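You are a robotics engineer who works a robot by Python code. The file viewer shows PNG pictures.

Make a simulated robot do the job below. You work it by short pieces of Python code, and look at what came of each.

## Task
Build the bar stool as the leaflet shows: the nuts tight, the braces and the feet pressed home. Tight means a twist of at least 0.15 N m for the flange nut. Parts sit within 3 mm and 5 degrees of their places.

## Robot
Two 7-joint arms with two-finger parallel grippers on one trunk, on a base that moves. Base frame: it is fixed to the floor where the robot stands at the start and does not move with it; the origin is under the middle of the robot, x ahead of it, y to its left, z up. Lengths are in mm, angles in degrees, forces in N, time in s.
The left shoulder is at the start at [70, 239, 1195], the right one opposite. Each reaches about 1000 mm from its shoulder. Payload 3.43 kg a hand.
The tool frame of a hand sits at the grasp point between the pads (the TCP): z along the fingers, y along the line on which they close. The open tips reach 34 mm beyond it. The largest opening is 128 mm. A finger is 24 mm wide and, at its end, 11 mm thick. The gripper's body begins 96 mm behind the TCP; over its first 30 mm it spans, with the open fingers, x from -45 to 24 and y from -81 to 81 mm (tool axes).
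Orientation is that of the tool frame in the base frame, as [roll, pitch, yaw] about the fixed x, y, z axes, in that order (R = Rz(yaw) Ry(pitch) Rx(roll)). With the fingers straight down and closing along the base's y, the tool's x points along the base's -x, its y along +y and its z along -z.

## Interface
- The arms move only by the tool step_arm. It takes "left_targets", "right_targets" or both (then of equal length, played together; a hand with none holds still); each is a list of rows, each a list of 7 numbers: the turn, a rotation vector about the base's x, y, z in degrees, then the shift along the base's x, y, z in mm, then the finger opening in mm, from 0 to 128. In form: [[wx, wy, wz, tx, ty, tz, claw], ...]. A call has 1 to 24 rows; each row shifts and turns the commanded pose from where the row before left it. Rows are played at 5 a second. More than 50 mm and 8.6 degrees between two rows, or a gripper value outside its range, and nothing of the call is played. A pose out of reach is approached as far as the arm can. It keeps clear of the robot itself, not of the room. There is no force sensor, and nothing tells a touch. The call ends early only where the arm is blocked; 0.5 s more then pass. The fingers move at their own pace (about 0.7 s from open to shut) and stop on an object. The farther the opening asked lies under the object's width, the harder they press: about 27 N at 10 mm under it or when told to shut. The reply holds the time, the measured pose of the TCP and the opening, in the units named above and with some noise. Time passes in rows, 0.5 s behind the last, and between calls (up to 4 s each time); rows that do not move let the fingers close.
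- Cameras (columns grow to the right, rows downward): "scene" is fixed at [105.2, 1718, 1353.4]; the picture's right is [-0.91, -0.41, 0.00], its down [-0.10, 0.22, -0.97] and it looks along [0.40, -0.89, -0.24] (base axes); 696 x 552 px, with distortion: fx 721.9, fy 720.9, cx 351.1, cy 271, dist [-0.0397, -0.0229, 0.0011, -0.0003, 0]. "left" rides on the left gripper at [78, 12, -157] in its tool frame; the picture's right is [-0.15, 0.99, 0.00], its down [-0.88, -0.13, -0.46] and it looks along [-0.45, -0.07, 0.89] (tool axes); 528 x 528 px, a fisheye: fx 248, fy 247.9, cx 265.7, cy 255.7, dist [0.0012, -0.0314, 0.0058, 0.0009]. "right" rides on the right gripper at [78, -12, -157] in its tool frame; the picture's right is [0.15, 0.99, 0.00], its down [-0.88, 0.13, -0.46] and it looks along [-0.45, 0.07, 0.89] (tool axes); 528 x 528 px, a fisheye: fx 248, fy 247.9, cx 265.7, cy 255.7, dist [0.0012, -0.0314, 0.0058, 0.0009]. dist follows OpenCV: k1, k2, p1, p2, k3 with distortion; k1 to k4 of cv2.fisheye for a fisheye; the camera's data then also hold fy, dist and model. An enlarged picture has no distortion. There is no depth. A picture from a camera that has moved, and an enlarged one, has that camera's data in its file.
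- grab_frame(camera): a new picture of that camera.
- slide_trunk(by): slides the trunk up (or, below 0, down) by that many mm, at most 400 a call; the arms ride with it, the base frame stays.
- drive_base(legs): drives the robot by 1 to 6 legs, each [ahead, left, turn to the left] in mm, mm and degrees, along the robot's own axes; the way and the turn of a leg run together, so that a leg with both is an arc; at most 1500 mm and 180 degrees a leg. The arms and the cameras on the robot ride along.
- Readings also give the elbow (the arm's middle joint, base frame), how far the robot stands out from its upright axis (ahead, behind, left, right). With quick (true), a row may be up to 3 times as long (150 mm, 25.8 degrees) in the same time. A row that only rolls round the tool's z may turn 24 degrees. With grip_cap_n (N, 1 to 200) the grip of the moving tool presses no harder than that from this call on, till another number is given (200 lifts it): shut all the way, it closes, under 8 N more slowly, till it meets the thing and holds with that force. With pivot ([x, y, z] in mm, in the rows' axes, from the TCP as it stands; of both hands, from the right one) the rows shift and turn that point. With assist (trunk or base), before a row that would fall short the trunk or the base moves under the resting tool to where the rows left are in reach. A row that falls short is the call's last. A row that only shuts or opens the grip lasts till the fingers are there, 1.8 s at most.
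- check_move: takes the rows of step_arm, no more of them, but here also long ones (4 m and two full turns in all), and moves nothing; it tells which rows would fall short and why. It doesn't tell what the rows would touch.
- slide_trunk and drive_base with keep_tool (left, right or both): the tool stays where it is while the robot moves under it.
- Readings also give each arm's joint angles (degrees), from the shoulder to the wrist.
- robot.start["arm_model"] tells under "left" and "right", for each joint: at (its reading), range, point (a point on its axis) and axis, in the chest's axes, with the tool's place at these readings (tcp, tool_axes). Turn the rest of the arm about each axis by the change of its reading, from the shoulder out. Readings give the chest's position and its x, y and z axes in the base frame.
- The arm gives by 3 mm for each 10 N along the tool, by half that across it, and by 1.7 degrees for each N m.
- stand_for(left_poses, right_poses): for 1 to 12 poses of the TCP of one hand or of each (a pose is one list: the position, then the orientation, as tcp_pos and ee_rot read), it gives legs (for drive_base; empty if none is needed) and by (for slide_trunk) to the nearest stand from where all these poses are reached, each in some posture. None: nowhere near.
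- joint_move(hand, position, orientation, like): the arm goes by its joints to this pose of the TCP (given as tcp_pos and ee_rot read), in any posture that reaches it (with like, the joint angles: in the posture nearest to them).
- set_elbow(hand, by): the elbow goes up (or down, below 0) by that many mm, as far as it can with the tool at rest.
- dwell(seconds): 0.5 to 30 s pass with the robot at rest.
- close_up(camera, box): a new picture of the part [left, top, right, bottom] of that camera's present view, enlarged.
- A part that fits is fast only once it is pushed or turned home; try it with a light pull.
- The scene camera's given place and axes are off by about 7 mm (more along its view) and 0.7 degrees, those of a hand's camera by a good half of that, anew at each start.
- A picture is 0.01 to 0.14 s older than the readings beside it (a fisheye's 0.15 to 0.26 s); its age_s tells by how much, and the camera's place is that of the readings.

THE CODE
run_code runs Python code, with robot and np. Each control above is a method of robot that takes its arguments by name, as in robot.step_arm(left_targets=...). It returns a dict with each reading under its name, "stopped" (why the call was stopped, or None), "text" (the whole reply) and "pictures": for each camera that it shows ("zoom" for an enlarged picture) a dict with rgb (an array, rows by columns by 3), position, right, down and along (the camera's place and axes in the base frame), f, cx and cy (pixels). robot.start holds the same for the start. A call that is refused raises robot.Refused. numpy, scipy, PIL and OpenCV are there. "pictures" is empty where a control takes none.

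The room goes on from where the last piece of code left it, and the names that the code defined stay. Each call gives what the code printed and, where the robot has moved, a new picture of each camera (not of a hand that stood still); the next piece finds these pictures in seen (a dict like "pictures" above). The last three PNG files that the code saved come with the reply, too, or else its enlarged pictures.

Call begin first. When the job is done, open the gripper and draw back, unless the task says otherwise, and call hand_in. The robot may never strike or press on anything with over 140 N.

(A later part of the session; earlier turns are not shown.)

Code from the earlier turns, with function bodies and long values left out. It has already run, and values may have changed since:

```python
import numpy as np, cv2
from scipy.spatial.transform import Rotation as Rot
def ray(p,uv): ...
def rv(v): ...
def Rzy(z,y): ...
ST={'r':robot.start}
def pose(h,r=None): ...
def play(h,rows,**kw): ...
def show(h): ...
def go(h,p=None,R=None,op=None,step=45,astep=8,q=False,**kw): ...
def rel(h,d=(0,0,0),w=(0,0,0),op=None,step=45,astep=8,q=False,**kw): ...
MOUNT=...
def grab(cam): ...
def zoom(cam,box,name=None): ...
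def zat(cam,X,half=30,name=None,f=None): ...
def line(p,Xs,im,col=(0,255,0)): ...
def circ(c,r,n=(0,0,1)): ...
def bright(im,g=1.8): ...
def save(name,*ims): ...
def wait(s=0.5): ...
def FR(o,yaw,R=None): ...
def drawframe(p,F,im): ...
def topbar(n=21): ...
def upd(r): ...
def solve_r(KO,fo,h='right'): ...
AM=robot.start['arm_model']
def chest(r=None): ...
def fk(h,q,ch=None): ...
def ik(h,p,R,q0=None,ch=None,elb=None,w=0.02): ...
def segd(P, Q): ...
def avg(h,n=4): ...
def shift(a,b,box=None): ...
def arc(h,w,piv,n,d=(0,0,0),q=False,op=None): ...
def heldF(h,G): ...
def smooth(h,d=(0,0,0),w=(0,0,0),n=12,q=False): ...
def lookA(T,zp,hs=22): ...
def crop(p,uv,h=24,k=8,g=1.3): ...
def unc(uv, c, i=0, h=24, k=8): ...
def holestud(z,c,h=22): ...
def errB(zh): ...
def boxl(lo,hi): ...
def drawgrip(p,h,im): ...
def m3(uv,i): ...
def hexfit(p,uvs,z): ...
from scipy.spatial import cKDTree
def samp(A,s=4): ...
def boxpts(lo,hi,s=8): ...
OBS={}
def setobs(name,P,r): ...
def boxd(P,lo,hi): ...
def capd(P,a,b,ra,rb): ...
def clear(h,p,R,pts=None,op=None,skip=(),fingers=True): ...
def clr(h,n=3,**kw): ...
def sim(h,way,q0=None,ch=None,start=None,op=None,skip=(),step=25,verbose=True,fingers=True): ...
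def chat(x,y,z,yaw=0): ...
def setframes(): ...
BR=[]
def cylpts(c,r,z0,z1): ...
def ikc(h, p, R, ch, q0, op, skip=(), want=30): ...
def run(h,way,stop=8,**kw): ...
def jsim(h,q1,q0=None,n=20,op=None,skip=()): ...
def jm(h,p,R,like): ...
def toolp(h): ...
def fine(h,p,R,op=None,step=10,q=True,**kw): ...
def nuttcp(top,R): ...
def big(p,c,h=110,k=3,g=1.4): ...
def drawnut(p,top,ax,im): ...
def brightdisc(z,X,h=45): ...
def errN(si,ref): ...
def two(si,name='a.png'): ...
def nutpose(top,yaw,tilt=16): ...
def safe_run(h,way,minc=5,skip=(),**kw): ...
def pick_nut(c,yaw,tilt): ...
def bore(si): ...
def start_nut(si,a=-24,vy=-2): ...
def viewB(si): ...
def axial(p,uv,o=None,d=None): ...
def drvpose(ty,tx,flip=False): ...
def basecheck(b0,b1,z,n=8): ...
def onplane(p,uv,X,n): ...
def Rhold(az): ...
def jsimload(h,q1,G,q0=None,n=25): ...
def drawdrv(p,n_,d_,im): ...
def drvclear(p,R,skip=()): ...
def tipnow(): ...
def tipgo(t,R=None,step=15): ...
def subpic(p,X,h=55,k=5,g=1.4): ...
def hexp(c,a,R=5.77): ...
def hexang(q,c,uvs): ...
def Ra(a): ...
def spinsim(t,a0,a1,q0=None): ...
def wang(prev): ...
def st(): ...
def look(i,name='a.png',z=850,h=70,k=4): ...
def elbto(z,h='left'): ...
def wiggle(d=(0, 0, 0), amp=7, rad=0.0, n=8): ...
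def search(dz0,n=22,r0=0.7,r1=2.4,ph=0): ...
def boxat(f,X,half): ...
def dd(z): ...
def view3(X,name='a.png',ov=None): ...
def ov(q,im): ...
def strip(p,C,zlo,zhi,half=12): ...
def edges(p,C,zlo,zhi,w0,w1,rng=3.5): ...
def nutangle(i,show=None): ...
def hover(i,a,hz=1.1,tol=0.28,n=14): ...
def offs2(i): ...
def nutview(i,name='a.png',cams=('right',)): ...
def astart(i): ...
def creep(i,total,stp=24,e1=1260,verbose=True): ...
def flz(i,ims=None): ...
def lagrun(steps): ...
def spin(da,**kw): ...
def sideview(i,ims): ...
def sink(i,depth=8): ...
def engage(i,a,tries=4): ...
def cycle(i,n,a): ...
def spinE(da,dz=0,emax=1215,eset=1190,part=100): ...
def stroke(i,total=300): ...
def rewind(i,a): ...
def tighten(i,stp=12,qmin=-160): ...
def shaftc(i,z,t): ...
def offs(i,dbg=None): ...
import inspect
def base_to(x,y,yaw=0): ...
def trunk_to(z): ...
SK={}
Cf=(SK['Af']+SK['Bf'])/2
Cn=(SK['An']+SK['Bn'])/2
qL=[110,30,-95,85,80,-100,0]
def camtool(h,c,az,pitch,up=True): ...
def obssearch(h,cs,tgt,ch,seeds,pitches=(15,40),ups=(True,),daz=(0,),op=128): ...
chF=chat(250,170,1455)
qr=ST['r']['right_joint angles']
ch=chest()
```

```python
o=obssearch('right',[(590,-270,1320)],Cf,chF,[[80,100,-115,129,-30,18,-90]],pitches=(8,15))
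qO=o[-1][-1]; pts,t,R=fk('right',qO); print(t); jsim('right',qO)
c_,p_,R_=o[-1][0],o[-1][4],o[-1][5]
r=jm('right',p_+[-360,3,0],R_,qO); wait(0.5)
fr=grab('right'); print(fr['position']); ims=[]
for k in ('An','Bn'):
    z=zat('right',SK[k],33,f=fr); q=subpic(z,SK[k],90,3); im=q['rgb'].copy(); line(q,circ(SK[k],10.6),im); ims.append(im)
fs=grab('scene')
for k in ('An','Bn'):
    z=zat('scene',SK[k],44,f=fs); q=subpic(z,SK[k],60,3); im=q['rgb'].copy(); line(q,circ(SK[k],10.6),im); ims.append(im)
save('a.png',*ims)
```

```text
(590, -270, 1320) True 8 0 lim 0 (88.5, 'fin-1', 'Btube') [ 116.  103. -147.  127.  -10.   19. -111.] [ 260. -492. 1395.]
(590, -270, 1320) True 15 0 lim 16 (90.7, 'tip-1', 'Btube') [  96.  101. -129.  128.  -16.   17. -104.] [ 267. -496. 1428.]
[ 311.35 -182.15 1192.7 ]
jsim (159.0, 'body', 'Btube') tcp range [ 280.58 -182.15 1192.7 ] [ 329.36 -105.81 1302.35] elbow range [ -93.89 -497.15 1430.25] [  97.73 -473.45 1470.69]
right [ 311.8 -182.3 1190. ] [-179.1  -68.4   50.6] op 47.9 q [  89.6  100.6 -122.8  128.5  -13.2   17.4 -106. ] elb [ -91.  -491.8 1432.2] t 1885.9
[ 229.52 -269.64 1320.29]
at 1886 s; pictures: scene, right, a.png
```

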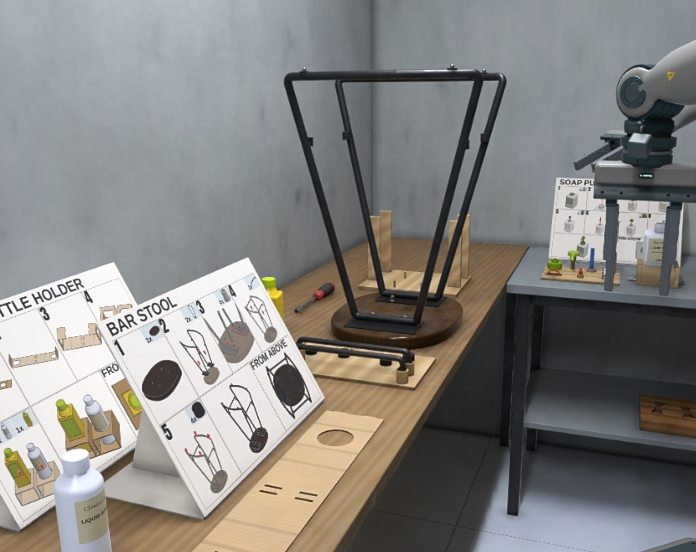

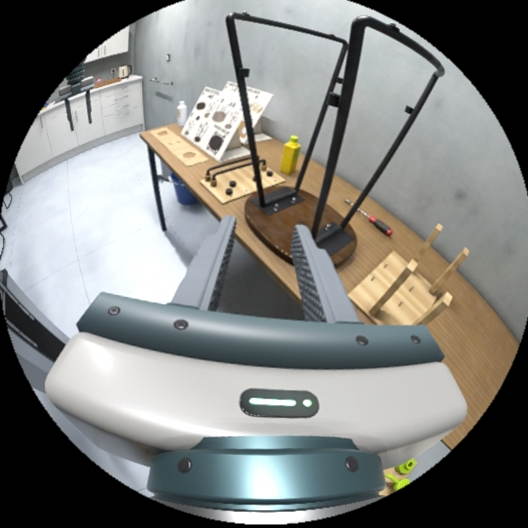

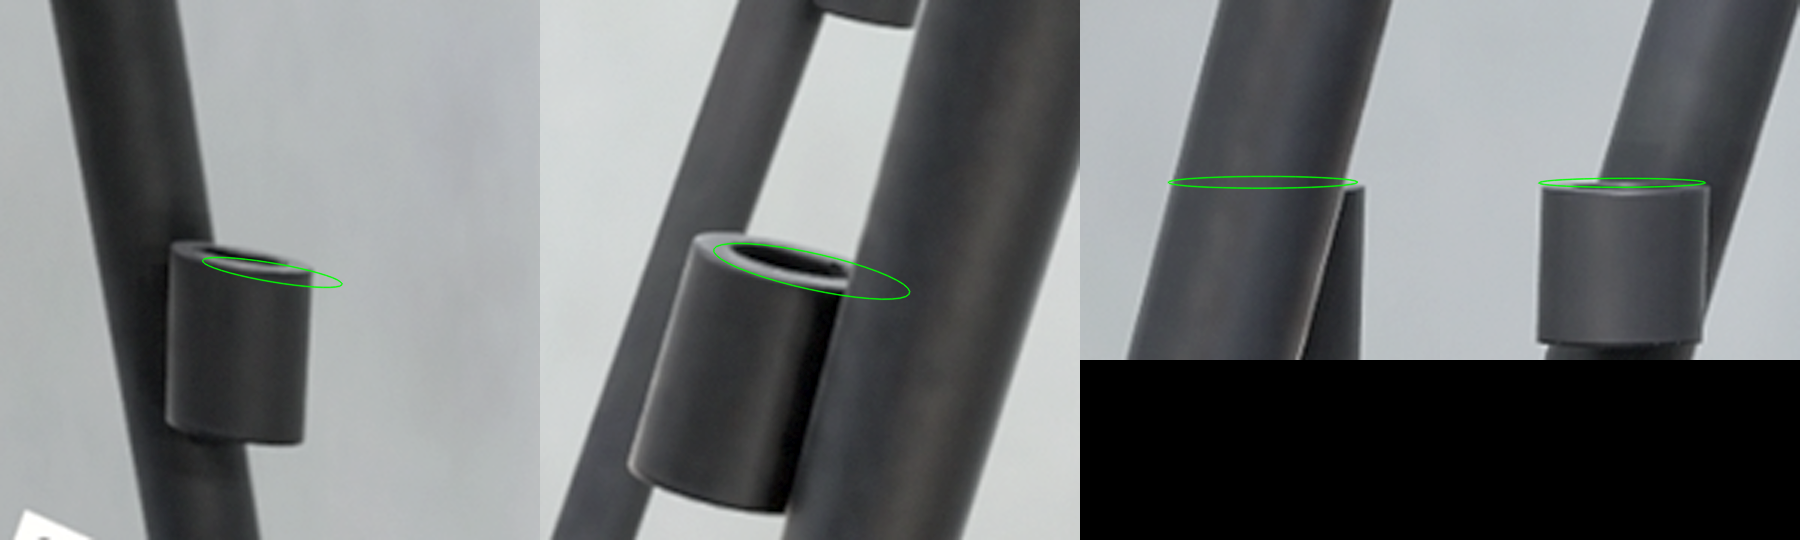

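```python
basecheck((-110,170),(250,170),1455,4)
P=OBS['leaflet'][0]; print(P.min(0),P.max(0))
B0=(BR[0]+BR[1])/2; B1=(BR[2]+BR[3])/2; B0[2]=B1[2]=852; print(B0,B1)
ql=ST['r']['left_joint angles']; pts,t,R=fk('left',ql,chF); print(t)
way=[([600,520,1100],Ra(-40)),(B0+[0,0,130],Ra(3.9)),(B0+[0,0,20],Ra(3.9)),(B0+[0,0,130],Ra(3.9)),([700,520,1200],Ra(3.9)),([720,520,1500],Ra(3.9)),([760,330,1510],Ra(-20)),([850,120,1500],Ra(-86.25)),(Cf+[0,0,90],Ra(-86.25)),(Cf+[0,0,40],Ra(-86.25))]
sim('left',way,q0=ql,ch=chF,start=(t,R),op=30,skip=('brace0',));
```

```text
[-110.  170.] [(443.5, 'tip1', 'table'), (200.9, 'wrist', 'sidestuff')]
[ 10. 170.] [(362.9, 'tip1', 'table'), (157.2, 'tip1', 'Btube')]
[130. 170.] [(275.1, 'upper', 'Atube'), (95.1, 'tip-1', 'Btube')]
[250. 170.] [(178.3, 'upper', 'Atube'), (130.9, 'fin-1', 'Btube')]
[645. 600. 802.] [ 850. 1020. 1052.]
[700.07 438.04 852.  ] [697.5  480.81 852.  ]
[ 517.25  675.97 1130.23]
[ 600.  520. 1100.] err 0.0 (173.1, 'wrist', 'Atube') q [ 65.  75. -87. 142.  69. -82.  28.] elb [ 446.  815. 1397.]
[700.07 438.04 982.  ] err 0.0 (89.0, 'tip1', 'brace1') q [ 55.  53. -86. 119.  60. -79.  72.] elb [ 552.  732. 1296.]
[700.07 438.04 872.  ] err 0.0 (7.0, 'fin1', 'brace1') q [ 47.  48. -89. 106.  52. -69.  69.] elb [ 547.  706. 1246.]
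[700.07 438.04 982.  ] err 0.0 (13.9, 'tip1', 'brace1') q [ 55.  53. -86. 119.  60. -79.  72.] elb [ 552.  732. 1296.]
[ 700.  520. 1200.] err 0.0 (112.0, 'tip1', 'brace1') q [ 74.  68. -74. 129.  86. -94.  64.] elb [ 503.  794. 1413.]
[ 720.  520. 1500.] err 0.0 (134.6, 'body', 'Atube') q [ 119.   59.  -81.  109.  117. -115.   62.] elb [ 536.  757. 1580.]
[ 760.  330. 1510.] err 0.0 (68.5, 'tip-1', 'Atube') q [ 116.   35.  -79.  103.  118. -109.   55.] elb [ 649.  625. 1624.]
[ 850.  120. 1500.] err 0.0 (66.3, 'tip1', 'Atube') q [ 110.    4.  -76.   70.  105. -110.  -15.] elb [ 719.  406. 1612.]
[ 902.12  120.01 1353.3 ] err 0.0 (81.2, 'elbow', 'Atube') q [  99.    5.  -83.   71.   96. -100.  -19.] elb [ 743.  411. 1526.]
[ 902.12  120.01 1303.3 ] err 0.0 (52.0, 'fore', 'Atube') q [ 95.   5. -85.  73.  93. -97. -18.] elb [ 746.  417. 1497.]
at 1886 s; pictures: none, as the robot has not moved
```

```python
base_to(200,170); base_to(248,170); print(clr('left'),clr('right'))
Rb=Ra(3.9)
ok=safe_run('left',[([600,520,1100],Ra(-40)),(B0+[0,0,110],Rb)],op=40); wait(0.5)
fl=grab('left'); ims=[]
for X in (BR[0],BR[1]):
    z=zat('left',np.r_[X[:2],840],45,f=fl); im=bright(z['rgb'],1.2)
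    line(z,[np.r_[BR[0][:2],852],np.r_[BR[1][:2],852]],im); line(z,circ(np.r_[X[:2],832],14),im); ims.append(im)
save('a.png',*ims)
```

```text
base [200.9, 170.4, 0.4] [199.9, 170.0, 1450.5]
base [242.7, 169.6, 0.1] [245.8, 170.3, 1451.1]
[(181.1, 'upper', 'Atube'), (207.1, 'upper', 'Apin'), (243.5, 'tip1', 'leaflet')] [(128.9, 'tip-1', 'Btube'), (129.2, 'fin-1', 'Btube'), (137.5, 'upper', 'Btube')]
[ 600.  520. 1100.] err 0.0 (173.1, 'wrist', 'Atube') q [ 65.  75. -87. 141.  70. -82.  27.] elb [ 442.  813. 1394.]
[700.07 438.04 962.  ] err 0.0 (68.4, 'tip1', 'brace1') q [ 54.  52. -86. 116.  59. -78.  71.] elb [ 546.  726. 1284.]
at [ 600.8  520.3 1098.4] q [ 65.  75. -86. 142.  70. -82.  27.] elb [ 443.  814. 1392.] [(173.3, 'wrist', 'Atube'), (177.8, 'upper', 'Atube')]
at [699.8 437.9 958.6] q [ 53.  52. -86. 117.  58. -78.  72.] elb [ 547.  730. 1282.] [(65.2, 'tip1', 'brace1'), (66.7, 'tip-1', 'brace0')]
at 1896 s; pictures: scene, right, left, a.png
```

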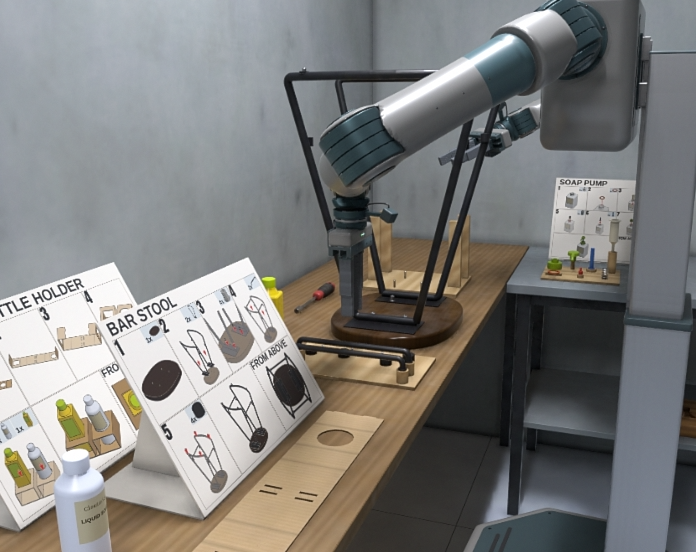

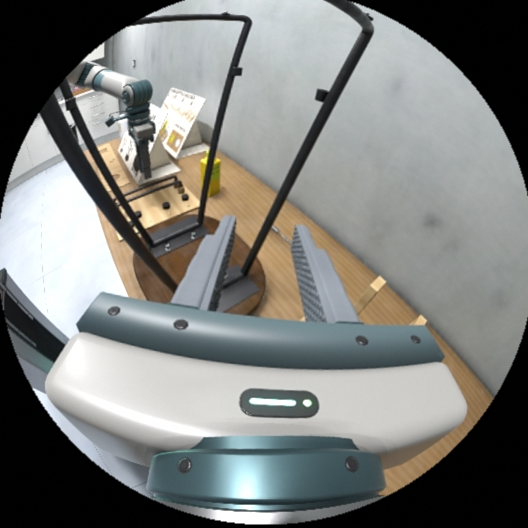

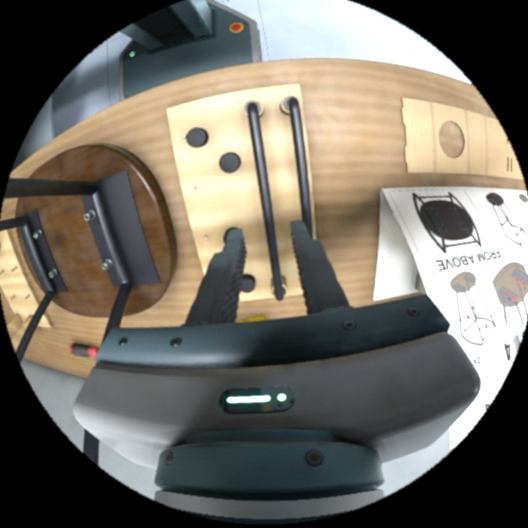

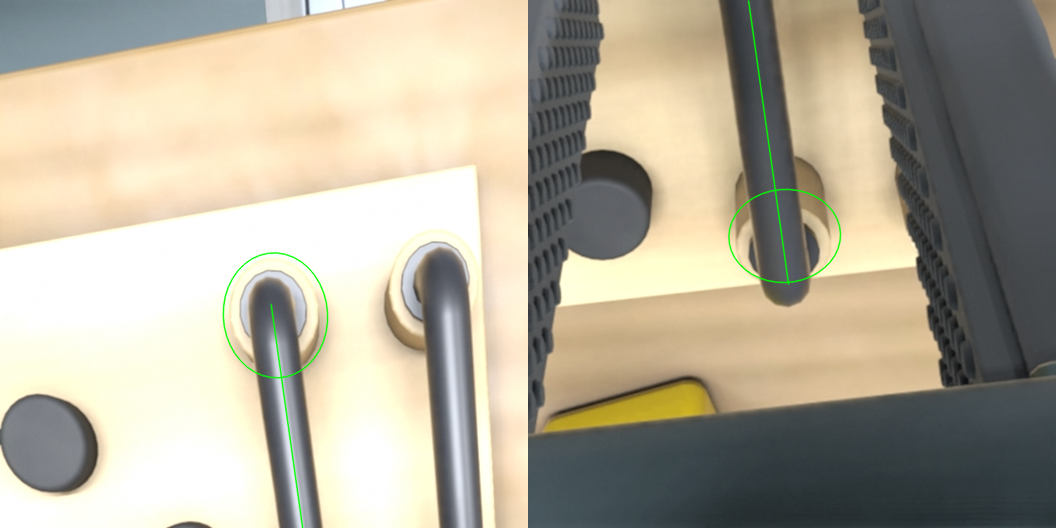

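```python
go('left',B0+[0,0,55],Rb,op=26,step=20,q=True); wait(0.5); fine('left',B0+[0,0,19],Rb,step=8,q=False); show('left')
z=zoom('scene',[285,300,445,400]); im=bright(z['rgb'],1.4); line(z,[np.r_[BR[0][:2],852],np.r_[BR[1][:2],852]],im); line(z,[np.r_[BR[2][:2],852],np.r_[BR[3][:2],852]],im,(255,0,0))
pl,Rl=toolp('left'); zl=zat('left',pl+Rl@[0,0,20],60); save('a.png',im,bright(zl['rgb'],1.2))
```

```text
fine err [0.64 1.6  0.48] [-0.33 -0.08 -0.18]
left [700.3 440.1 871.3] [-179.7    0.1 -176.3] op 26.4 q [ 47.6  48.8 -89.2 107.1  52.4 -69.4  68.7] elb [ 540.6  712.  1244.6] t 1900.1
at 1900 s; pictures: scene, left, a.png
```

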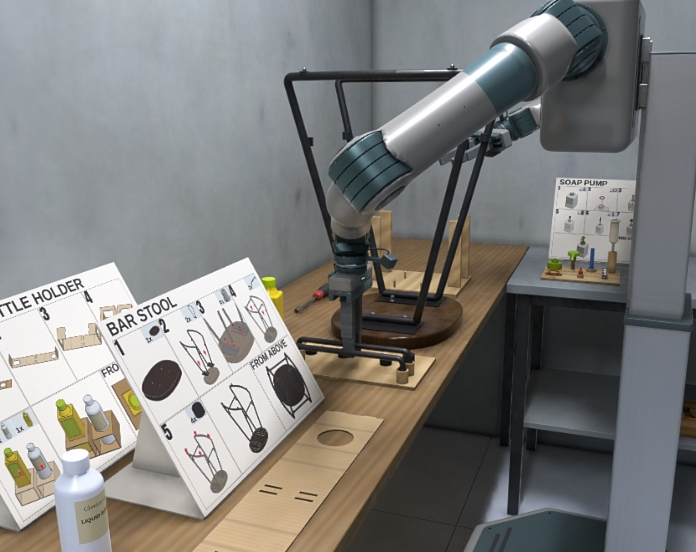

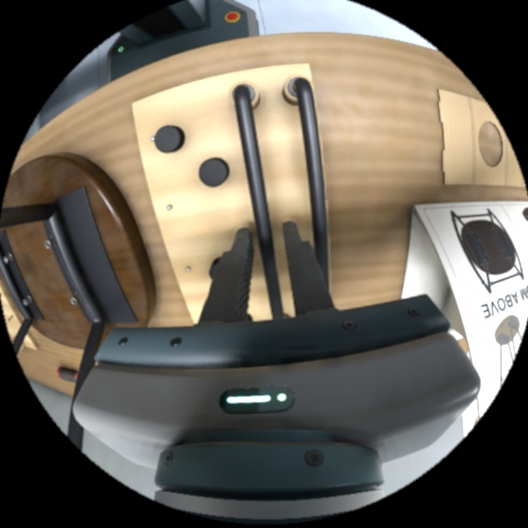

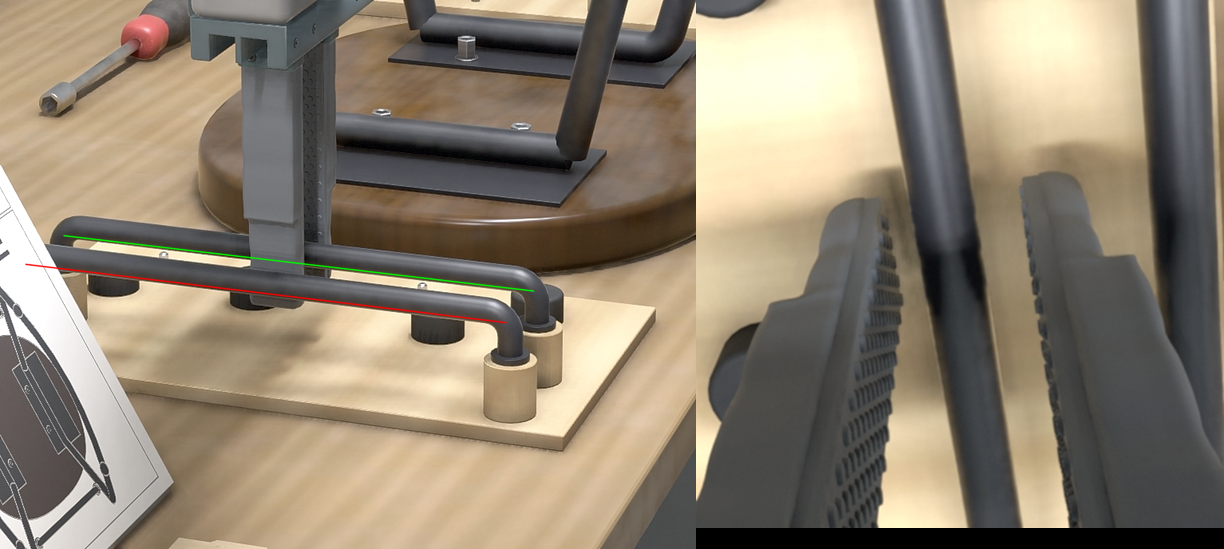

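```python
rel('left',(-0.3,-1.6,0),q=True); wait(0.5)
play('left',[[0,0,0,0,0,0,16.]]); play('left',[[0,0,0,0,0,0,0.]]); wait(0.8); show('left')
pG,RG=toolp('left'); print(pG-B0)
rel('left',(0,0,12),step=3); wait(0.5); z1=zoom('scene',[285,300,445,400])
rel('left',(0,0,40),step=6); wait(0.5); z2=zoom('scene',[285,280,445,380]); save('a.png',bright(z1['rgb'],1.4),bright(z2['rgb'],1.4))
```

```text
left [699.3 437.8 872. ] [-179.8    0.1 -175.9] op 11.1 q [ 47.5  48.5 -89.1 107.3  52.3 -69.8  69.3] elb [ 544.   710.5 1242.3] t 1903.4
[ 0.16 -0.53 20.12]
left [699.6 437.  883.6] [-179.7    0.  -175.9] op 11.1 q [ 48.1  49.1 -88.6 108.9  52.9 -71.   69.7] elb [ 542.6  710.5 1247.3] t 1904.6
left [699.4 437.8 924.2] [-179.8    0.  -175.9] op 11.1 q [ 50.6  51.1 -87.  113.9  55.4 -75.1  70.8] elb [ 541.9  722.9 1266.5] t 1907.5
at 1908 s; pictures: scene, left, a.png
```

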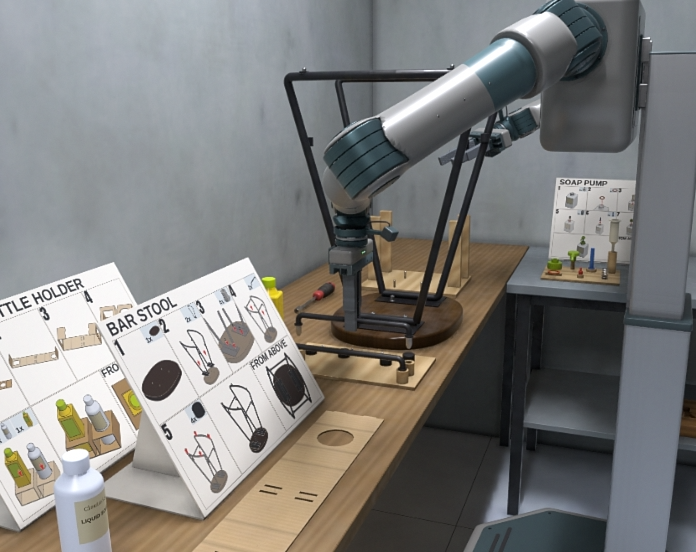

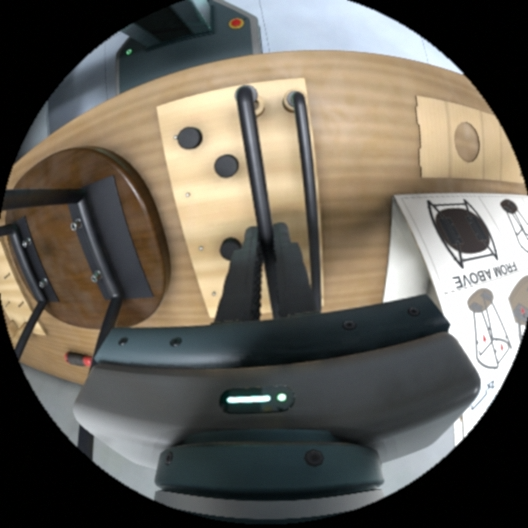

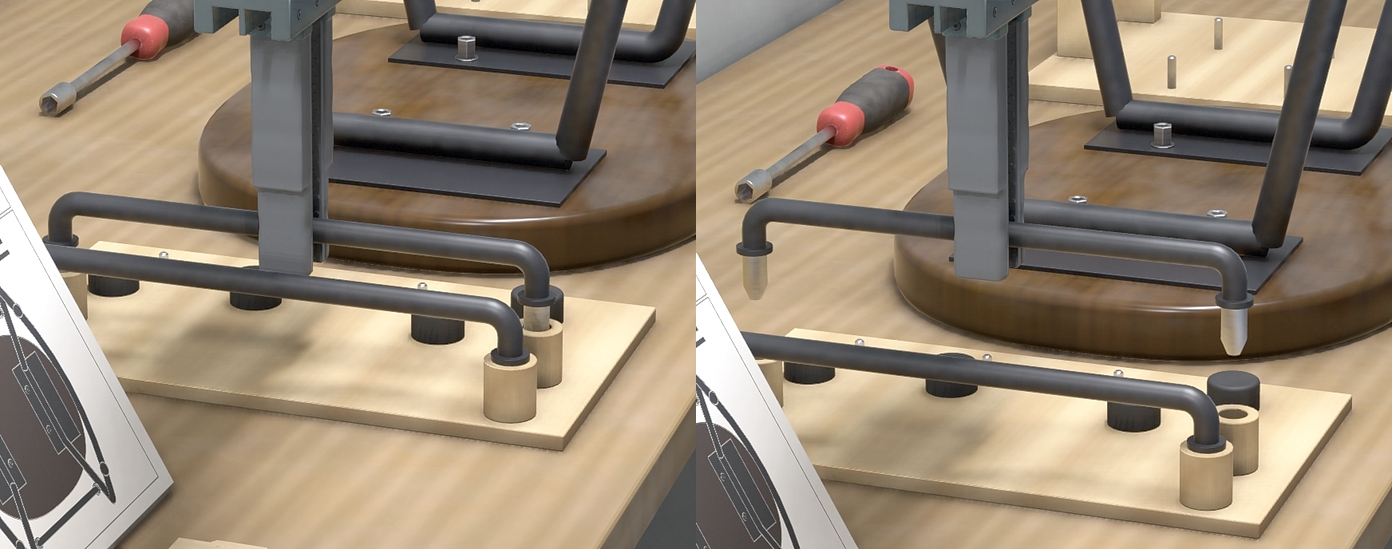

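```python
pl,Rl=toolp('left'); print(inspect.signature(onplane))
def intool(p,uv,pl,Rl):
    v=ray(p,uv); o=p['position']; n=Rl[:,1]; X=o+v*((pl-o)@n)/(v@n); return (X-pl)@Rl
for uv in [(58,297),(538,353),(58,253),(539,306)]: print(intool(z2,uv,pl,Rl))
ims=[]
for s in (1,-1):
    X=pl+Rl@[s*119,0,50]
    for cam,half,h,k in (('scene',44,90,3),('right',33,90,3)):
        z=zat(cam,X,half); q=subpic(z,X,h,k); im=q['rgb'].copy(); line(q,[pl+Rl@[s*119,0,16],pl+Rl@[s*119,0,60]],im); line(q,circ(pl+Rl@[s*119,0,40],8.7,Rl[:,2]),im); ims.append(im)
save('a.png',*ims)
```

```text
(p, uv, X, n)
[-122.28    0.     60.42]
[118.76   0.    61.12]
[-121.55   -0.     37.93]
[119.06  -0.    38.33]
at 1908 s; pictures: none, as the robot has not moved
```

View /workdir/runs/start0/a.png

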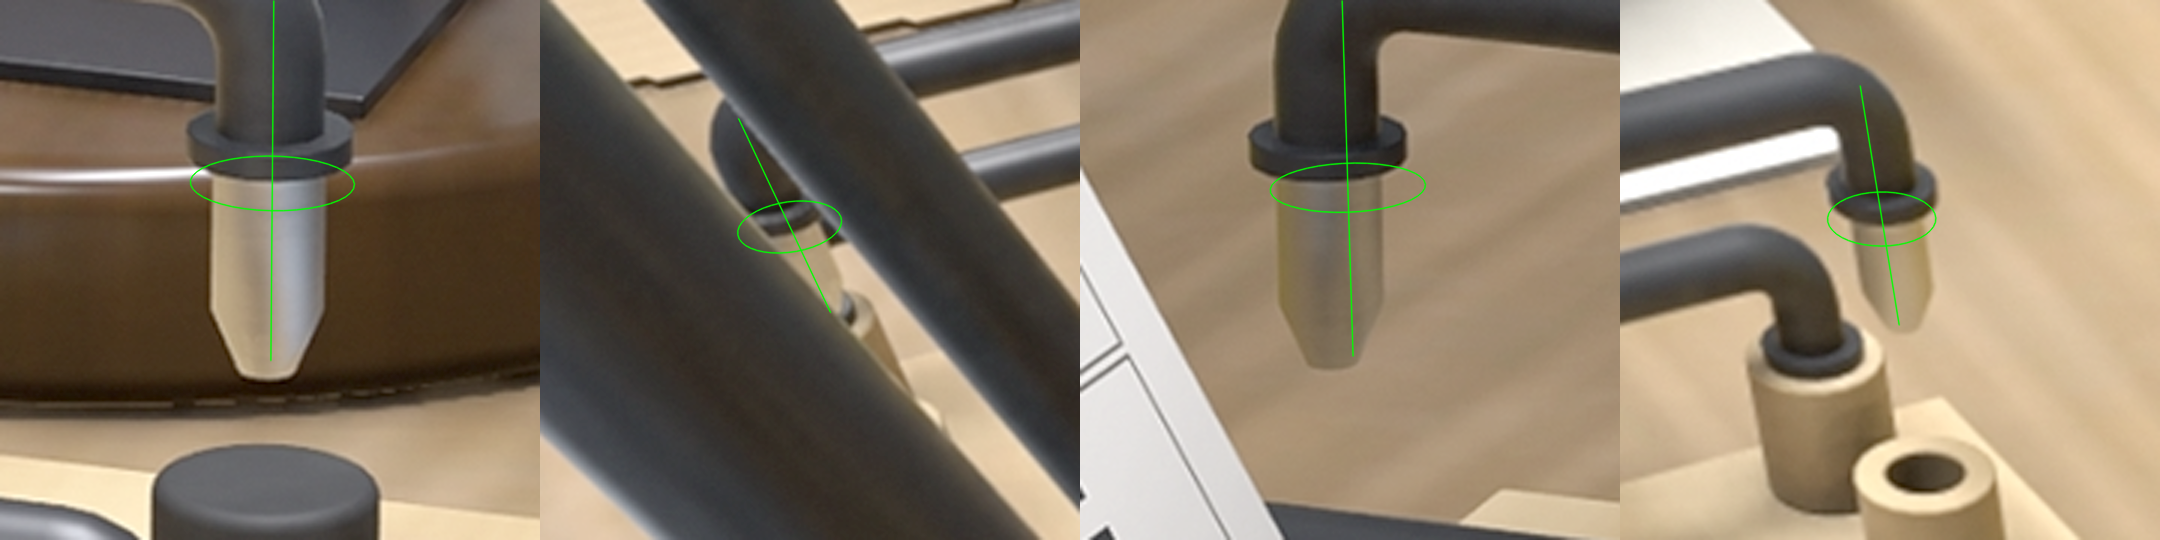

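```python
GB=np.vstack([samp([[118.7,0,61],[118.7,0,16],[-120.5,0,16],[-120.5,0,61]],6)])
def loadclear(way,G,start=None,r0=8,skip=()):
    p0,R0=start or pose('left'); T=[(n,cKDTree(P),r) for n,(P,r) in OBS.items() if n not in skip]
    for p,R in way:
        p=np.array(p,float); w=Rot.from_matrix(R@R0.T).as_rotvec(degrees=True); m=(1e9,)
        for s in np.linspace(0,1,15):
            X=p0+(p-p0)*s+G@(rv(w*s)@R0).T
            m=min(m,min((round(float(t.query(X)[0].min()-r-r0),1),n) for n,t,r in T))
        print('  load',p,m); p0,R0=p,R
OBS.pop('brace0',None)
Rp=Ra(-86.25)
wB=[([700,450,1000],Rb),([700,520,1200],Rb),([720,500,1400],Rb),([740,470,1520],Rb),([770,300,1530],Ra(-15)),([820,120,1525],Rp),(Cf+[-15,0,160],Rp),(Cf+[0,0,85],Rp)]
sim('left',wB); loadclear(wB,GB); print(OBS['Apin'][0][:,2].max(),OBS['Apin'][1])
```

```text
[ 700.  450. 1000.] err 0.0 (61.4, 'tip1', 'brace1') q [ 56.  55. -84. 121.  62. -81.  70.] elb [ 542.  741. 1303.]
[ 700.  520. 1200.] err 0.0 (126.7, 'wrist', 'Atube') q [ 74.  68. -73. 128.  87. -95.  63.] elb [ 501.  792. 1407.]
[ 720.  500. 1400.] err 0.0 (123.7, 'body', 'Atube') q [  95.   59.  -65.  118.  108. -114.   68.] elb [ 560.  758. 1488.]
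[ 740.  470. 1520.] err 0.0 (155.4, 'tip-1', 'Atube') q [ 119.   50.  -81.  104.  118. -115.   65.] elb [ 571.  718. 1600.]
[ 770.  300. 1530.] err 0.0 (87.0, 'tip-1', 'Atube') q [ 117.   29.  -79.   96.  118. -110.   59.] elb [ 656.  590. 1635.]
[ 820.  120. 1525.] err 0.0 (89.4, 'tip1', 'Atube') q [ 112.    4.  -73.   72.  107. -113.  -12.] elb [ 709.  407. 1620.]
[ 887.12  120.01 1423.3 ] err 0.0 (97.7, 'upper', 'Apin') q [ 104.    3.  -79.   68.   99. -106.  -20.] elb [ 730.  402. 1560.]
[ 902.12  120.01 1348.3 ] err 0.0 (71.9, 'elbow', 'Atube') q [  98.    4.  -82.   69.   95. -101.  -20.] elb [ 739.  408. 1516.]
  load [ 700.  450. 1000.] (25.9, 'holders')
  load [ 700.  520. 1200.] (73.8, 'bottle')
  load [ 720.  500. 1400.] (102.2, 'leaflet')
  load [ 740.  470. 1520.] (155.9, 'Atube')
  load [ 770.  300. 1530.] (42.0, 'Apin')
  load [ 820.  120. 1525.] (47.4, 'Apin')
  load [ 887.12  120.01 1423.3 ] (29.7, 'Btube')
  load [ 902.12  120.01 1348.3 ] (3.1, 'Btube')
1413.0 6
at 1908 s; pictures: none, as the robot has not moved
```

```python
ok=run('left',wB[:4],step=30)
if ok: 
    print(clr('left')); ok=run('left',wB[4:6],step=25)
wait(0.5); show('left')
```

```text
at [698.  447.8 998.3] q [ 57.  55. -85. 122.  62. -81.  72.] elb [ 543.  743. 1305.] [(106.0, 'tip1', 'brace1'), (108.6, 'tip-1', 'brace1')]
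at [ 700.7  521.2 1200.5] q [ 73.  68. -73. 129.  86. -95.  64.] elb [ 502.  793. 1412.] [(143.5, 'body', 'Atube'), (154.6, 'wrist', 'Atube')]
at [ 722.5  498.7 1400.5] q [ 107.   60.  -80.  119.  110. -108.   66.] elb [ 544.  762. 1529.] [(146.7, 'body', 'Atube'), (161.5, 'fin-1', 'Atube')]
at [ 738.1  470.1 1521.6] q [ 130.   51.  -96.  106.  122. -107.   61.] elb [ 541.  723. 1646.] [(163.2, 'tip-1', 'Atube'), (172.2, 'fin-1', 'Atube')]
[(163.2, 'tip-1', 'Atube'), (172.2, 'fin-1', 'Atube'), (172.7, 'tip1', 'Atube')]
at [ 768.3  304.3 1529. ] q [ 127.   31.  -92.   98.  123. -101.   55.] elb [ 624.  602. 1683.] [(87.5, 'tip-1', 'Atube'), (87.5, 'tip1', 'Atube')]
at [ 821.5  118.4 1524.9] q [ 119.    6.  -86.   74.  116. -104.  -14.] elb [ 690.  417. 1666.] [(137.4, 'upper', 'Apin'), (142.0, 'upper', 'Atube')]
left [ 821.7  117.6 1524.1] [179.7  -0.1  94. ] op 11.1 q [ 119.1    5.6  -85.8   73.8  116.1 -103.9  -13.7] elb [ 690.4  417.  1665.6] t 1920.2
at 1920 s; pictures: scene, left
```

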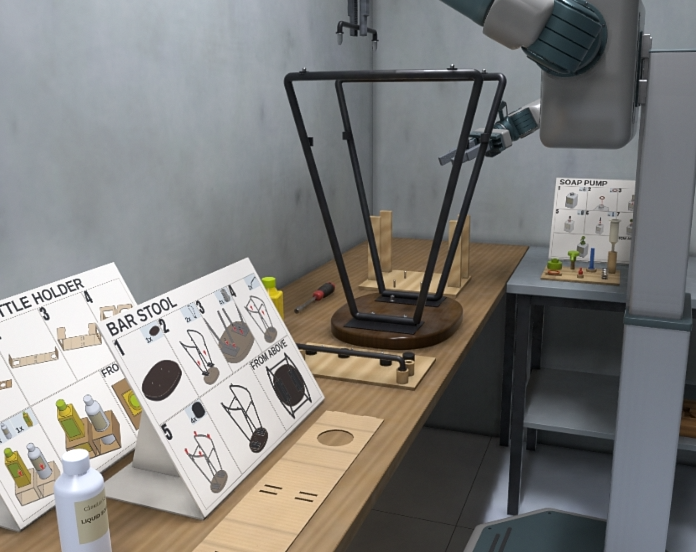

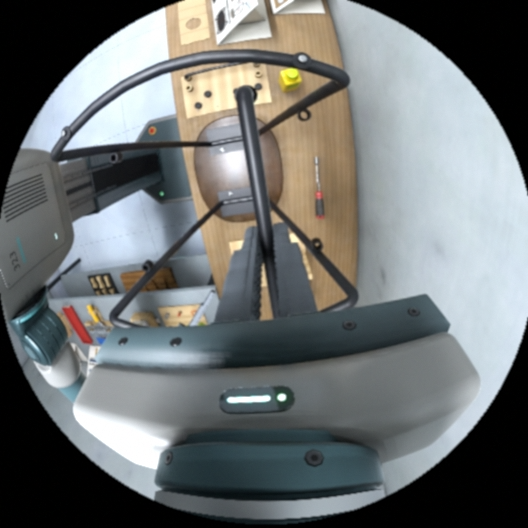

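```python
fl=grab('left'); ims=[]; ZZ={}
for k in ('Af','Bf'):
    z=zat('left',SK[k],33,f=fl); q=subpic(z,SK[k],80,3); ZZ[k]=q; im=q['rgb'].copy(); line(q,circ(SK[k],10.6),im); ims.append(im)
save('a.png',*ims)
ok=safe_run('left',[(Cf+[-25,0,160],Rp),(Cf+[-18,1,95],Rp)],step=20); wait(0.5)
def braceview(ks,name='b.png',ovl=True,dz=10):
    pl,Rl=toolp('left'); rows=[]; V={}
    for cam,half,h,k in (('scene',44,70,3),('right',33,105,2)):
        f=grab(cam); ims=[]
        for kk in ks:
            X=SK[kk]+[0,0,dz]; z=zat(cam,X,half,f=f); q=subpic(z,X,h,k); V[cam,kk]=q; im=q['rgb'].copy()
            if ovl:
                s=118.7 if kk[0]=='A' else -120.5; line(q,circ(SK[kk],10.6),im); line(q,circ(pl+Rl@[s,0,61],3.2),im,(255,0,0))
            ims.append(im)
        rows.append(np.hstack(ims))
    save(name,np.vstack(rows)); return V
V=braceview(('Af','Bf'),dz=18)
```

```text
[ 877.12  120.01 1423.3 ] err 0.0 (117.1, 'upper', 'Apin') q [110.   6. -91.  72. 109. -97. -19.] elb [ 720.  414. 1606.]
[ 884.12  121.01 1358.3 ] err 0.0 (108.7, 'upper', 'Apin') q [106.   7. -93.  75. 105. -93. -18.] elb [ 731.  421. 1571.]
at [ 876.2  117.9 1421.9] q [110.   6. -90.  72. 109. -98. -18.] elb [ 720.  419. 1606.] [(113.6, 'upper', 'Apin'), (118.8, 'upper', 'Atube')]
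at [ 883.8  122.8 1359.9] q [106.   7. -92.  76. 105. -93. -17.] elb [ 730.  427. 1571.] [(109.4, 'upper', 'Apin'), (109.9, 'tip1', 'Asock')]
at 1925 s; pictures: scene, left, a.png, b.png
```

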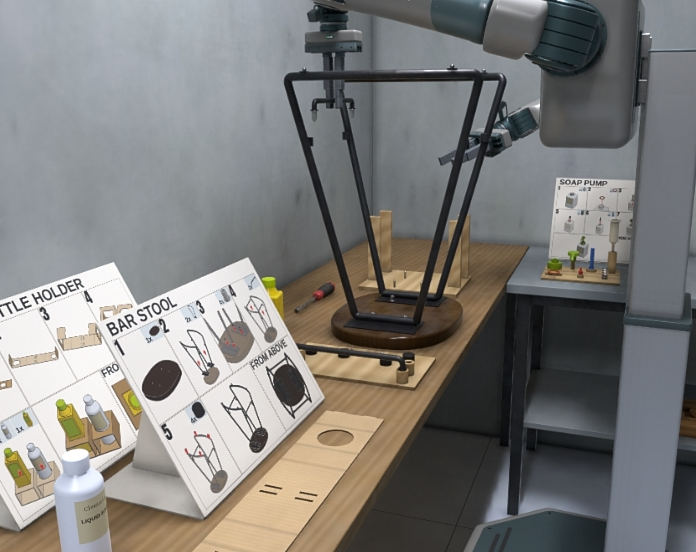

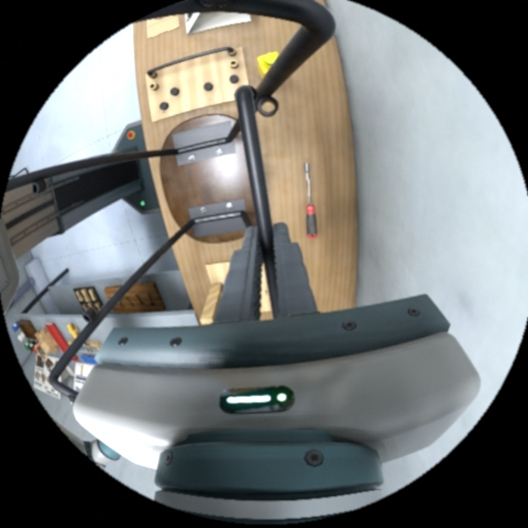

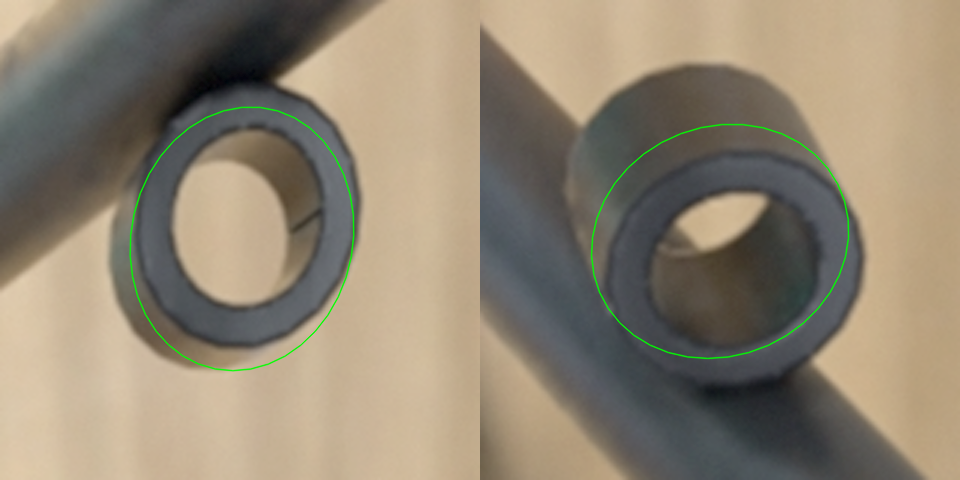

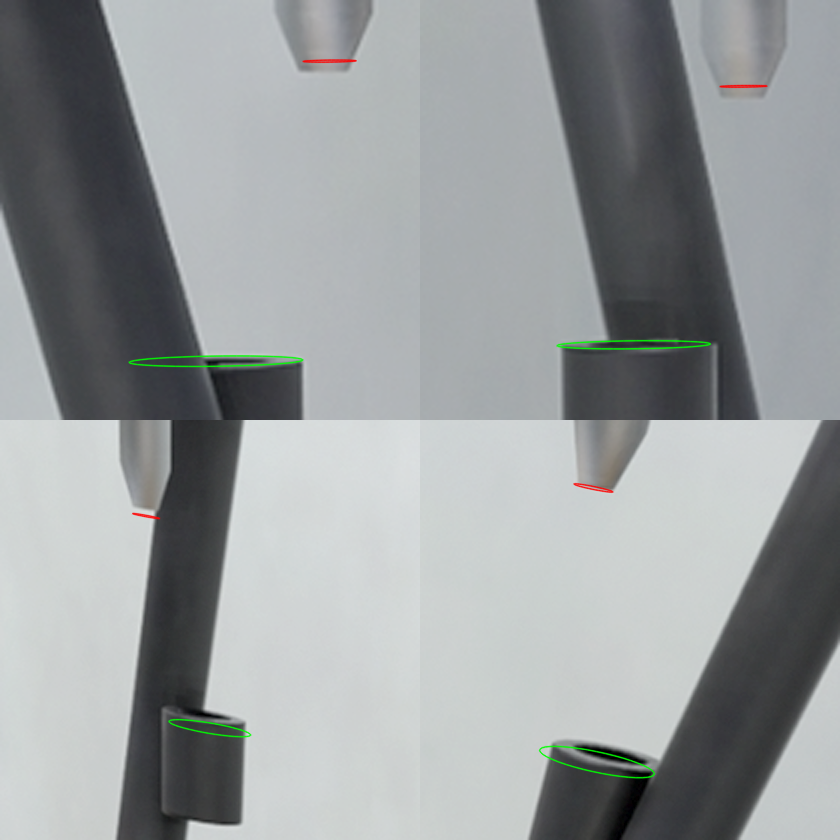

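```python
go('left',Cf+[-6,0.9,76],Rp,step=10,q=True); wait(0.5); fine('left',Cf+[0,0.9,68],Rp,step=5,q=False); V=braceview(('Af','Bf'),dz=5); print(clr('left'))
```

```text
fine err [ 0.44 -0.04  0.22] [-0.1  -0.06 -0.2 ]
[(88.1, 'cam', 'Atube'), (93.5, 'cam', 'Apin'), (99.9, 'tip-1', 'Asock')]
at 1928 s; pictures: scene, left, b.png
```

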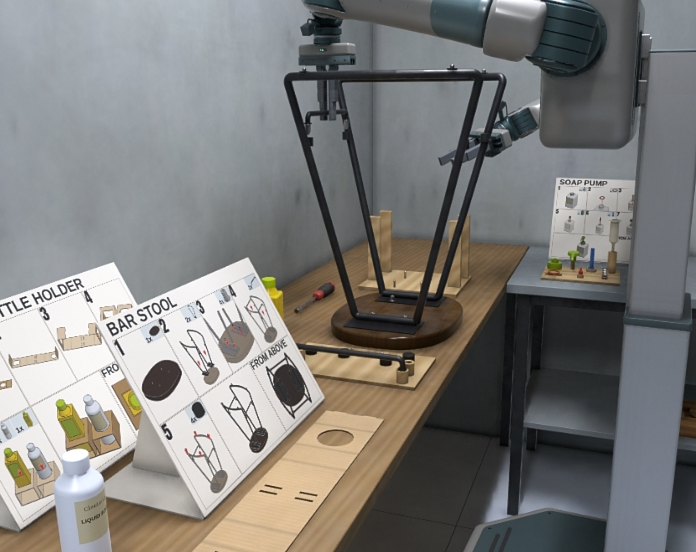

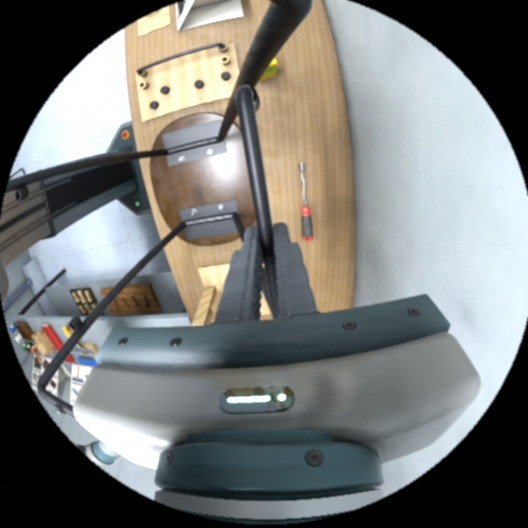

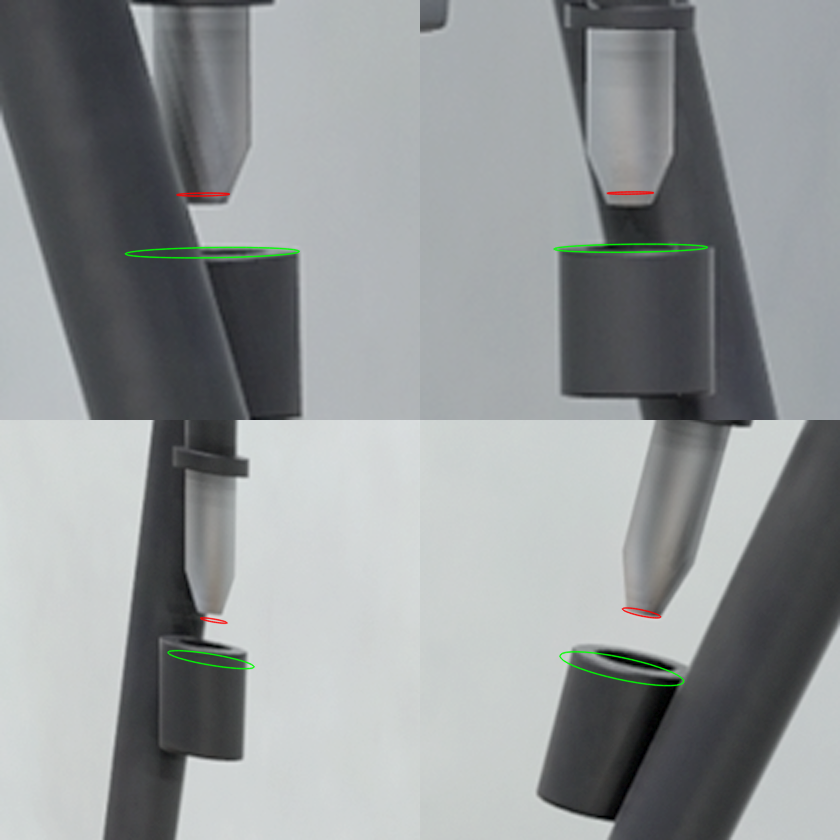

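```python
rel('left',(-1.0,-0.2,-3),q=True); z0=toolp('left')[0][2]; rel('left',(0,0,-14),step=3); wait(0.5); V=braceview(('Af','Bf'),dz=3,ovl=False); print(toolp('left')[0]-Cf)
```

```text
left [ 901.2  121.5 1314.2] [179.8   0.4  93.7] op 11.1 q [102.2   6.3 -94.6  74.4 102.4 -89.5 -18.8] elb [ 737.5  424.6 1544.5] t 1929.5
[-0.59  0.95 50.56]
at 1930 s; pictures: scene, left, b.png
```

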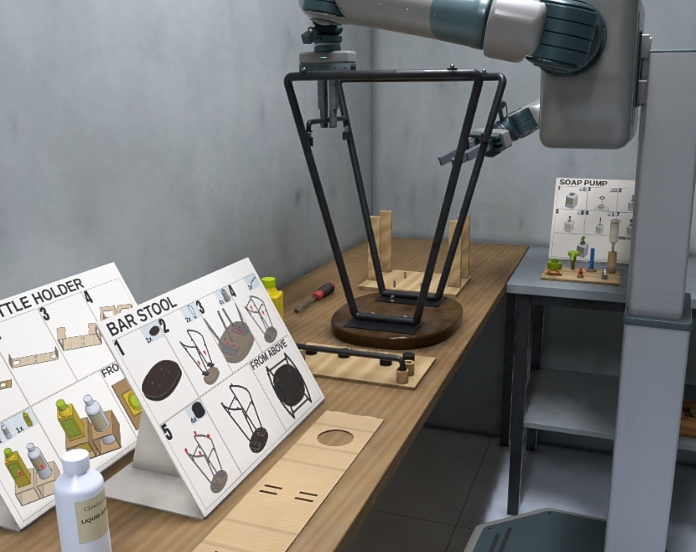

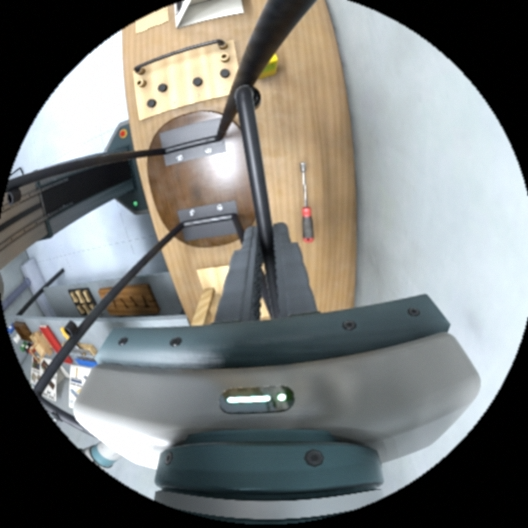

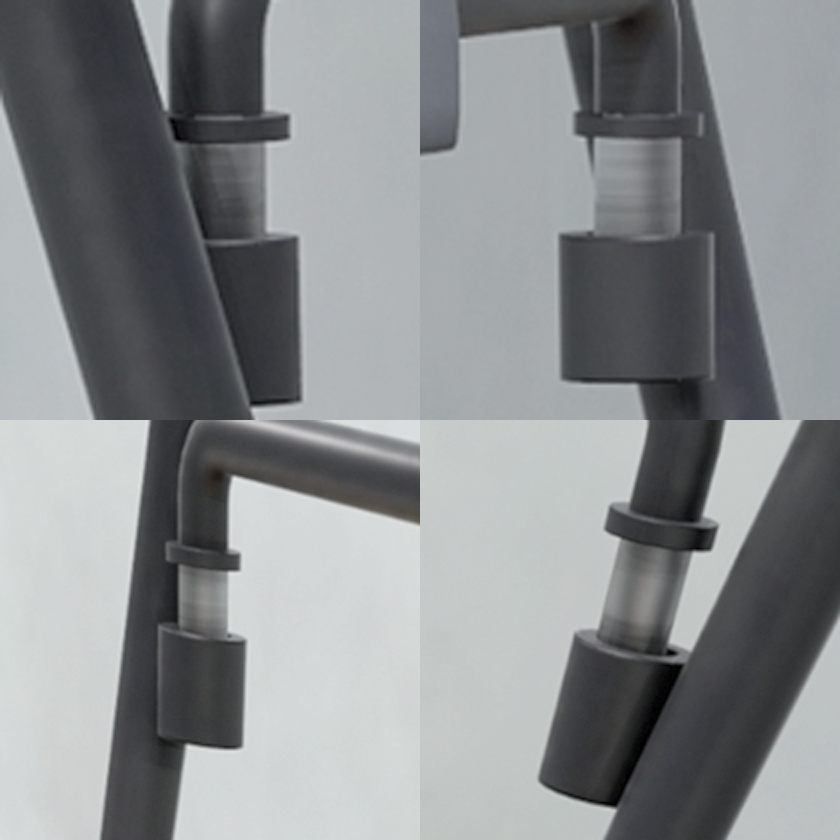

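```python
def gapview(ks,cam='scene'):
    f=grab(cam); ims=[]
    for kk in ks:
        X=SK[kk]+[0,0,-3]; z=zat(cam,X,44 if cam=='scene' else 33,f=f); ims.append(subpic(z,X,60 if cam=='scene' else 90,3 if cam=='scene' else 2)['rgb'])
    return np.vstack(ims)
ims=[]; cz=toolp('left')[0][2]
for k in range(4):
    rel('left',(0,0,-3),step=1.5,q=True); wait(0.5); cz-=3; p_=toolp('left')[0]; print(k,p_-Cf,'lag %.1f'%(p_[2]-cz),ST['r']['left_opening']); ims.append(gapview(('Af','Bf')))
save('a.png',*ims)
```

```text
0 [ 0.25  1.21 47.51] lag -0.1 11.1
1 [-1.15  0.61 45.54] lag 1.0 11.1
2 [-0.2   1.14 42.04] lag 0.5 11.1
3 [-0.65  0.28 38.95] lag 0.4 11.1
at 1935 s; pictures: scene, left, a.png
```

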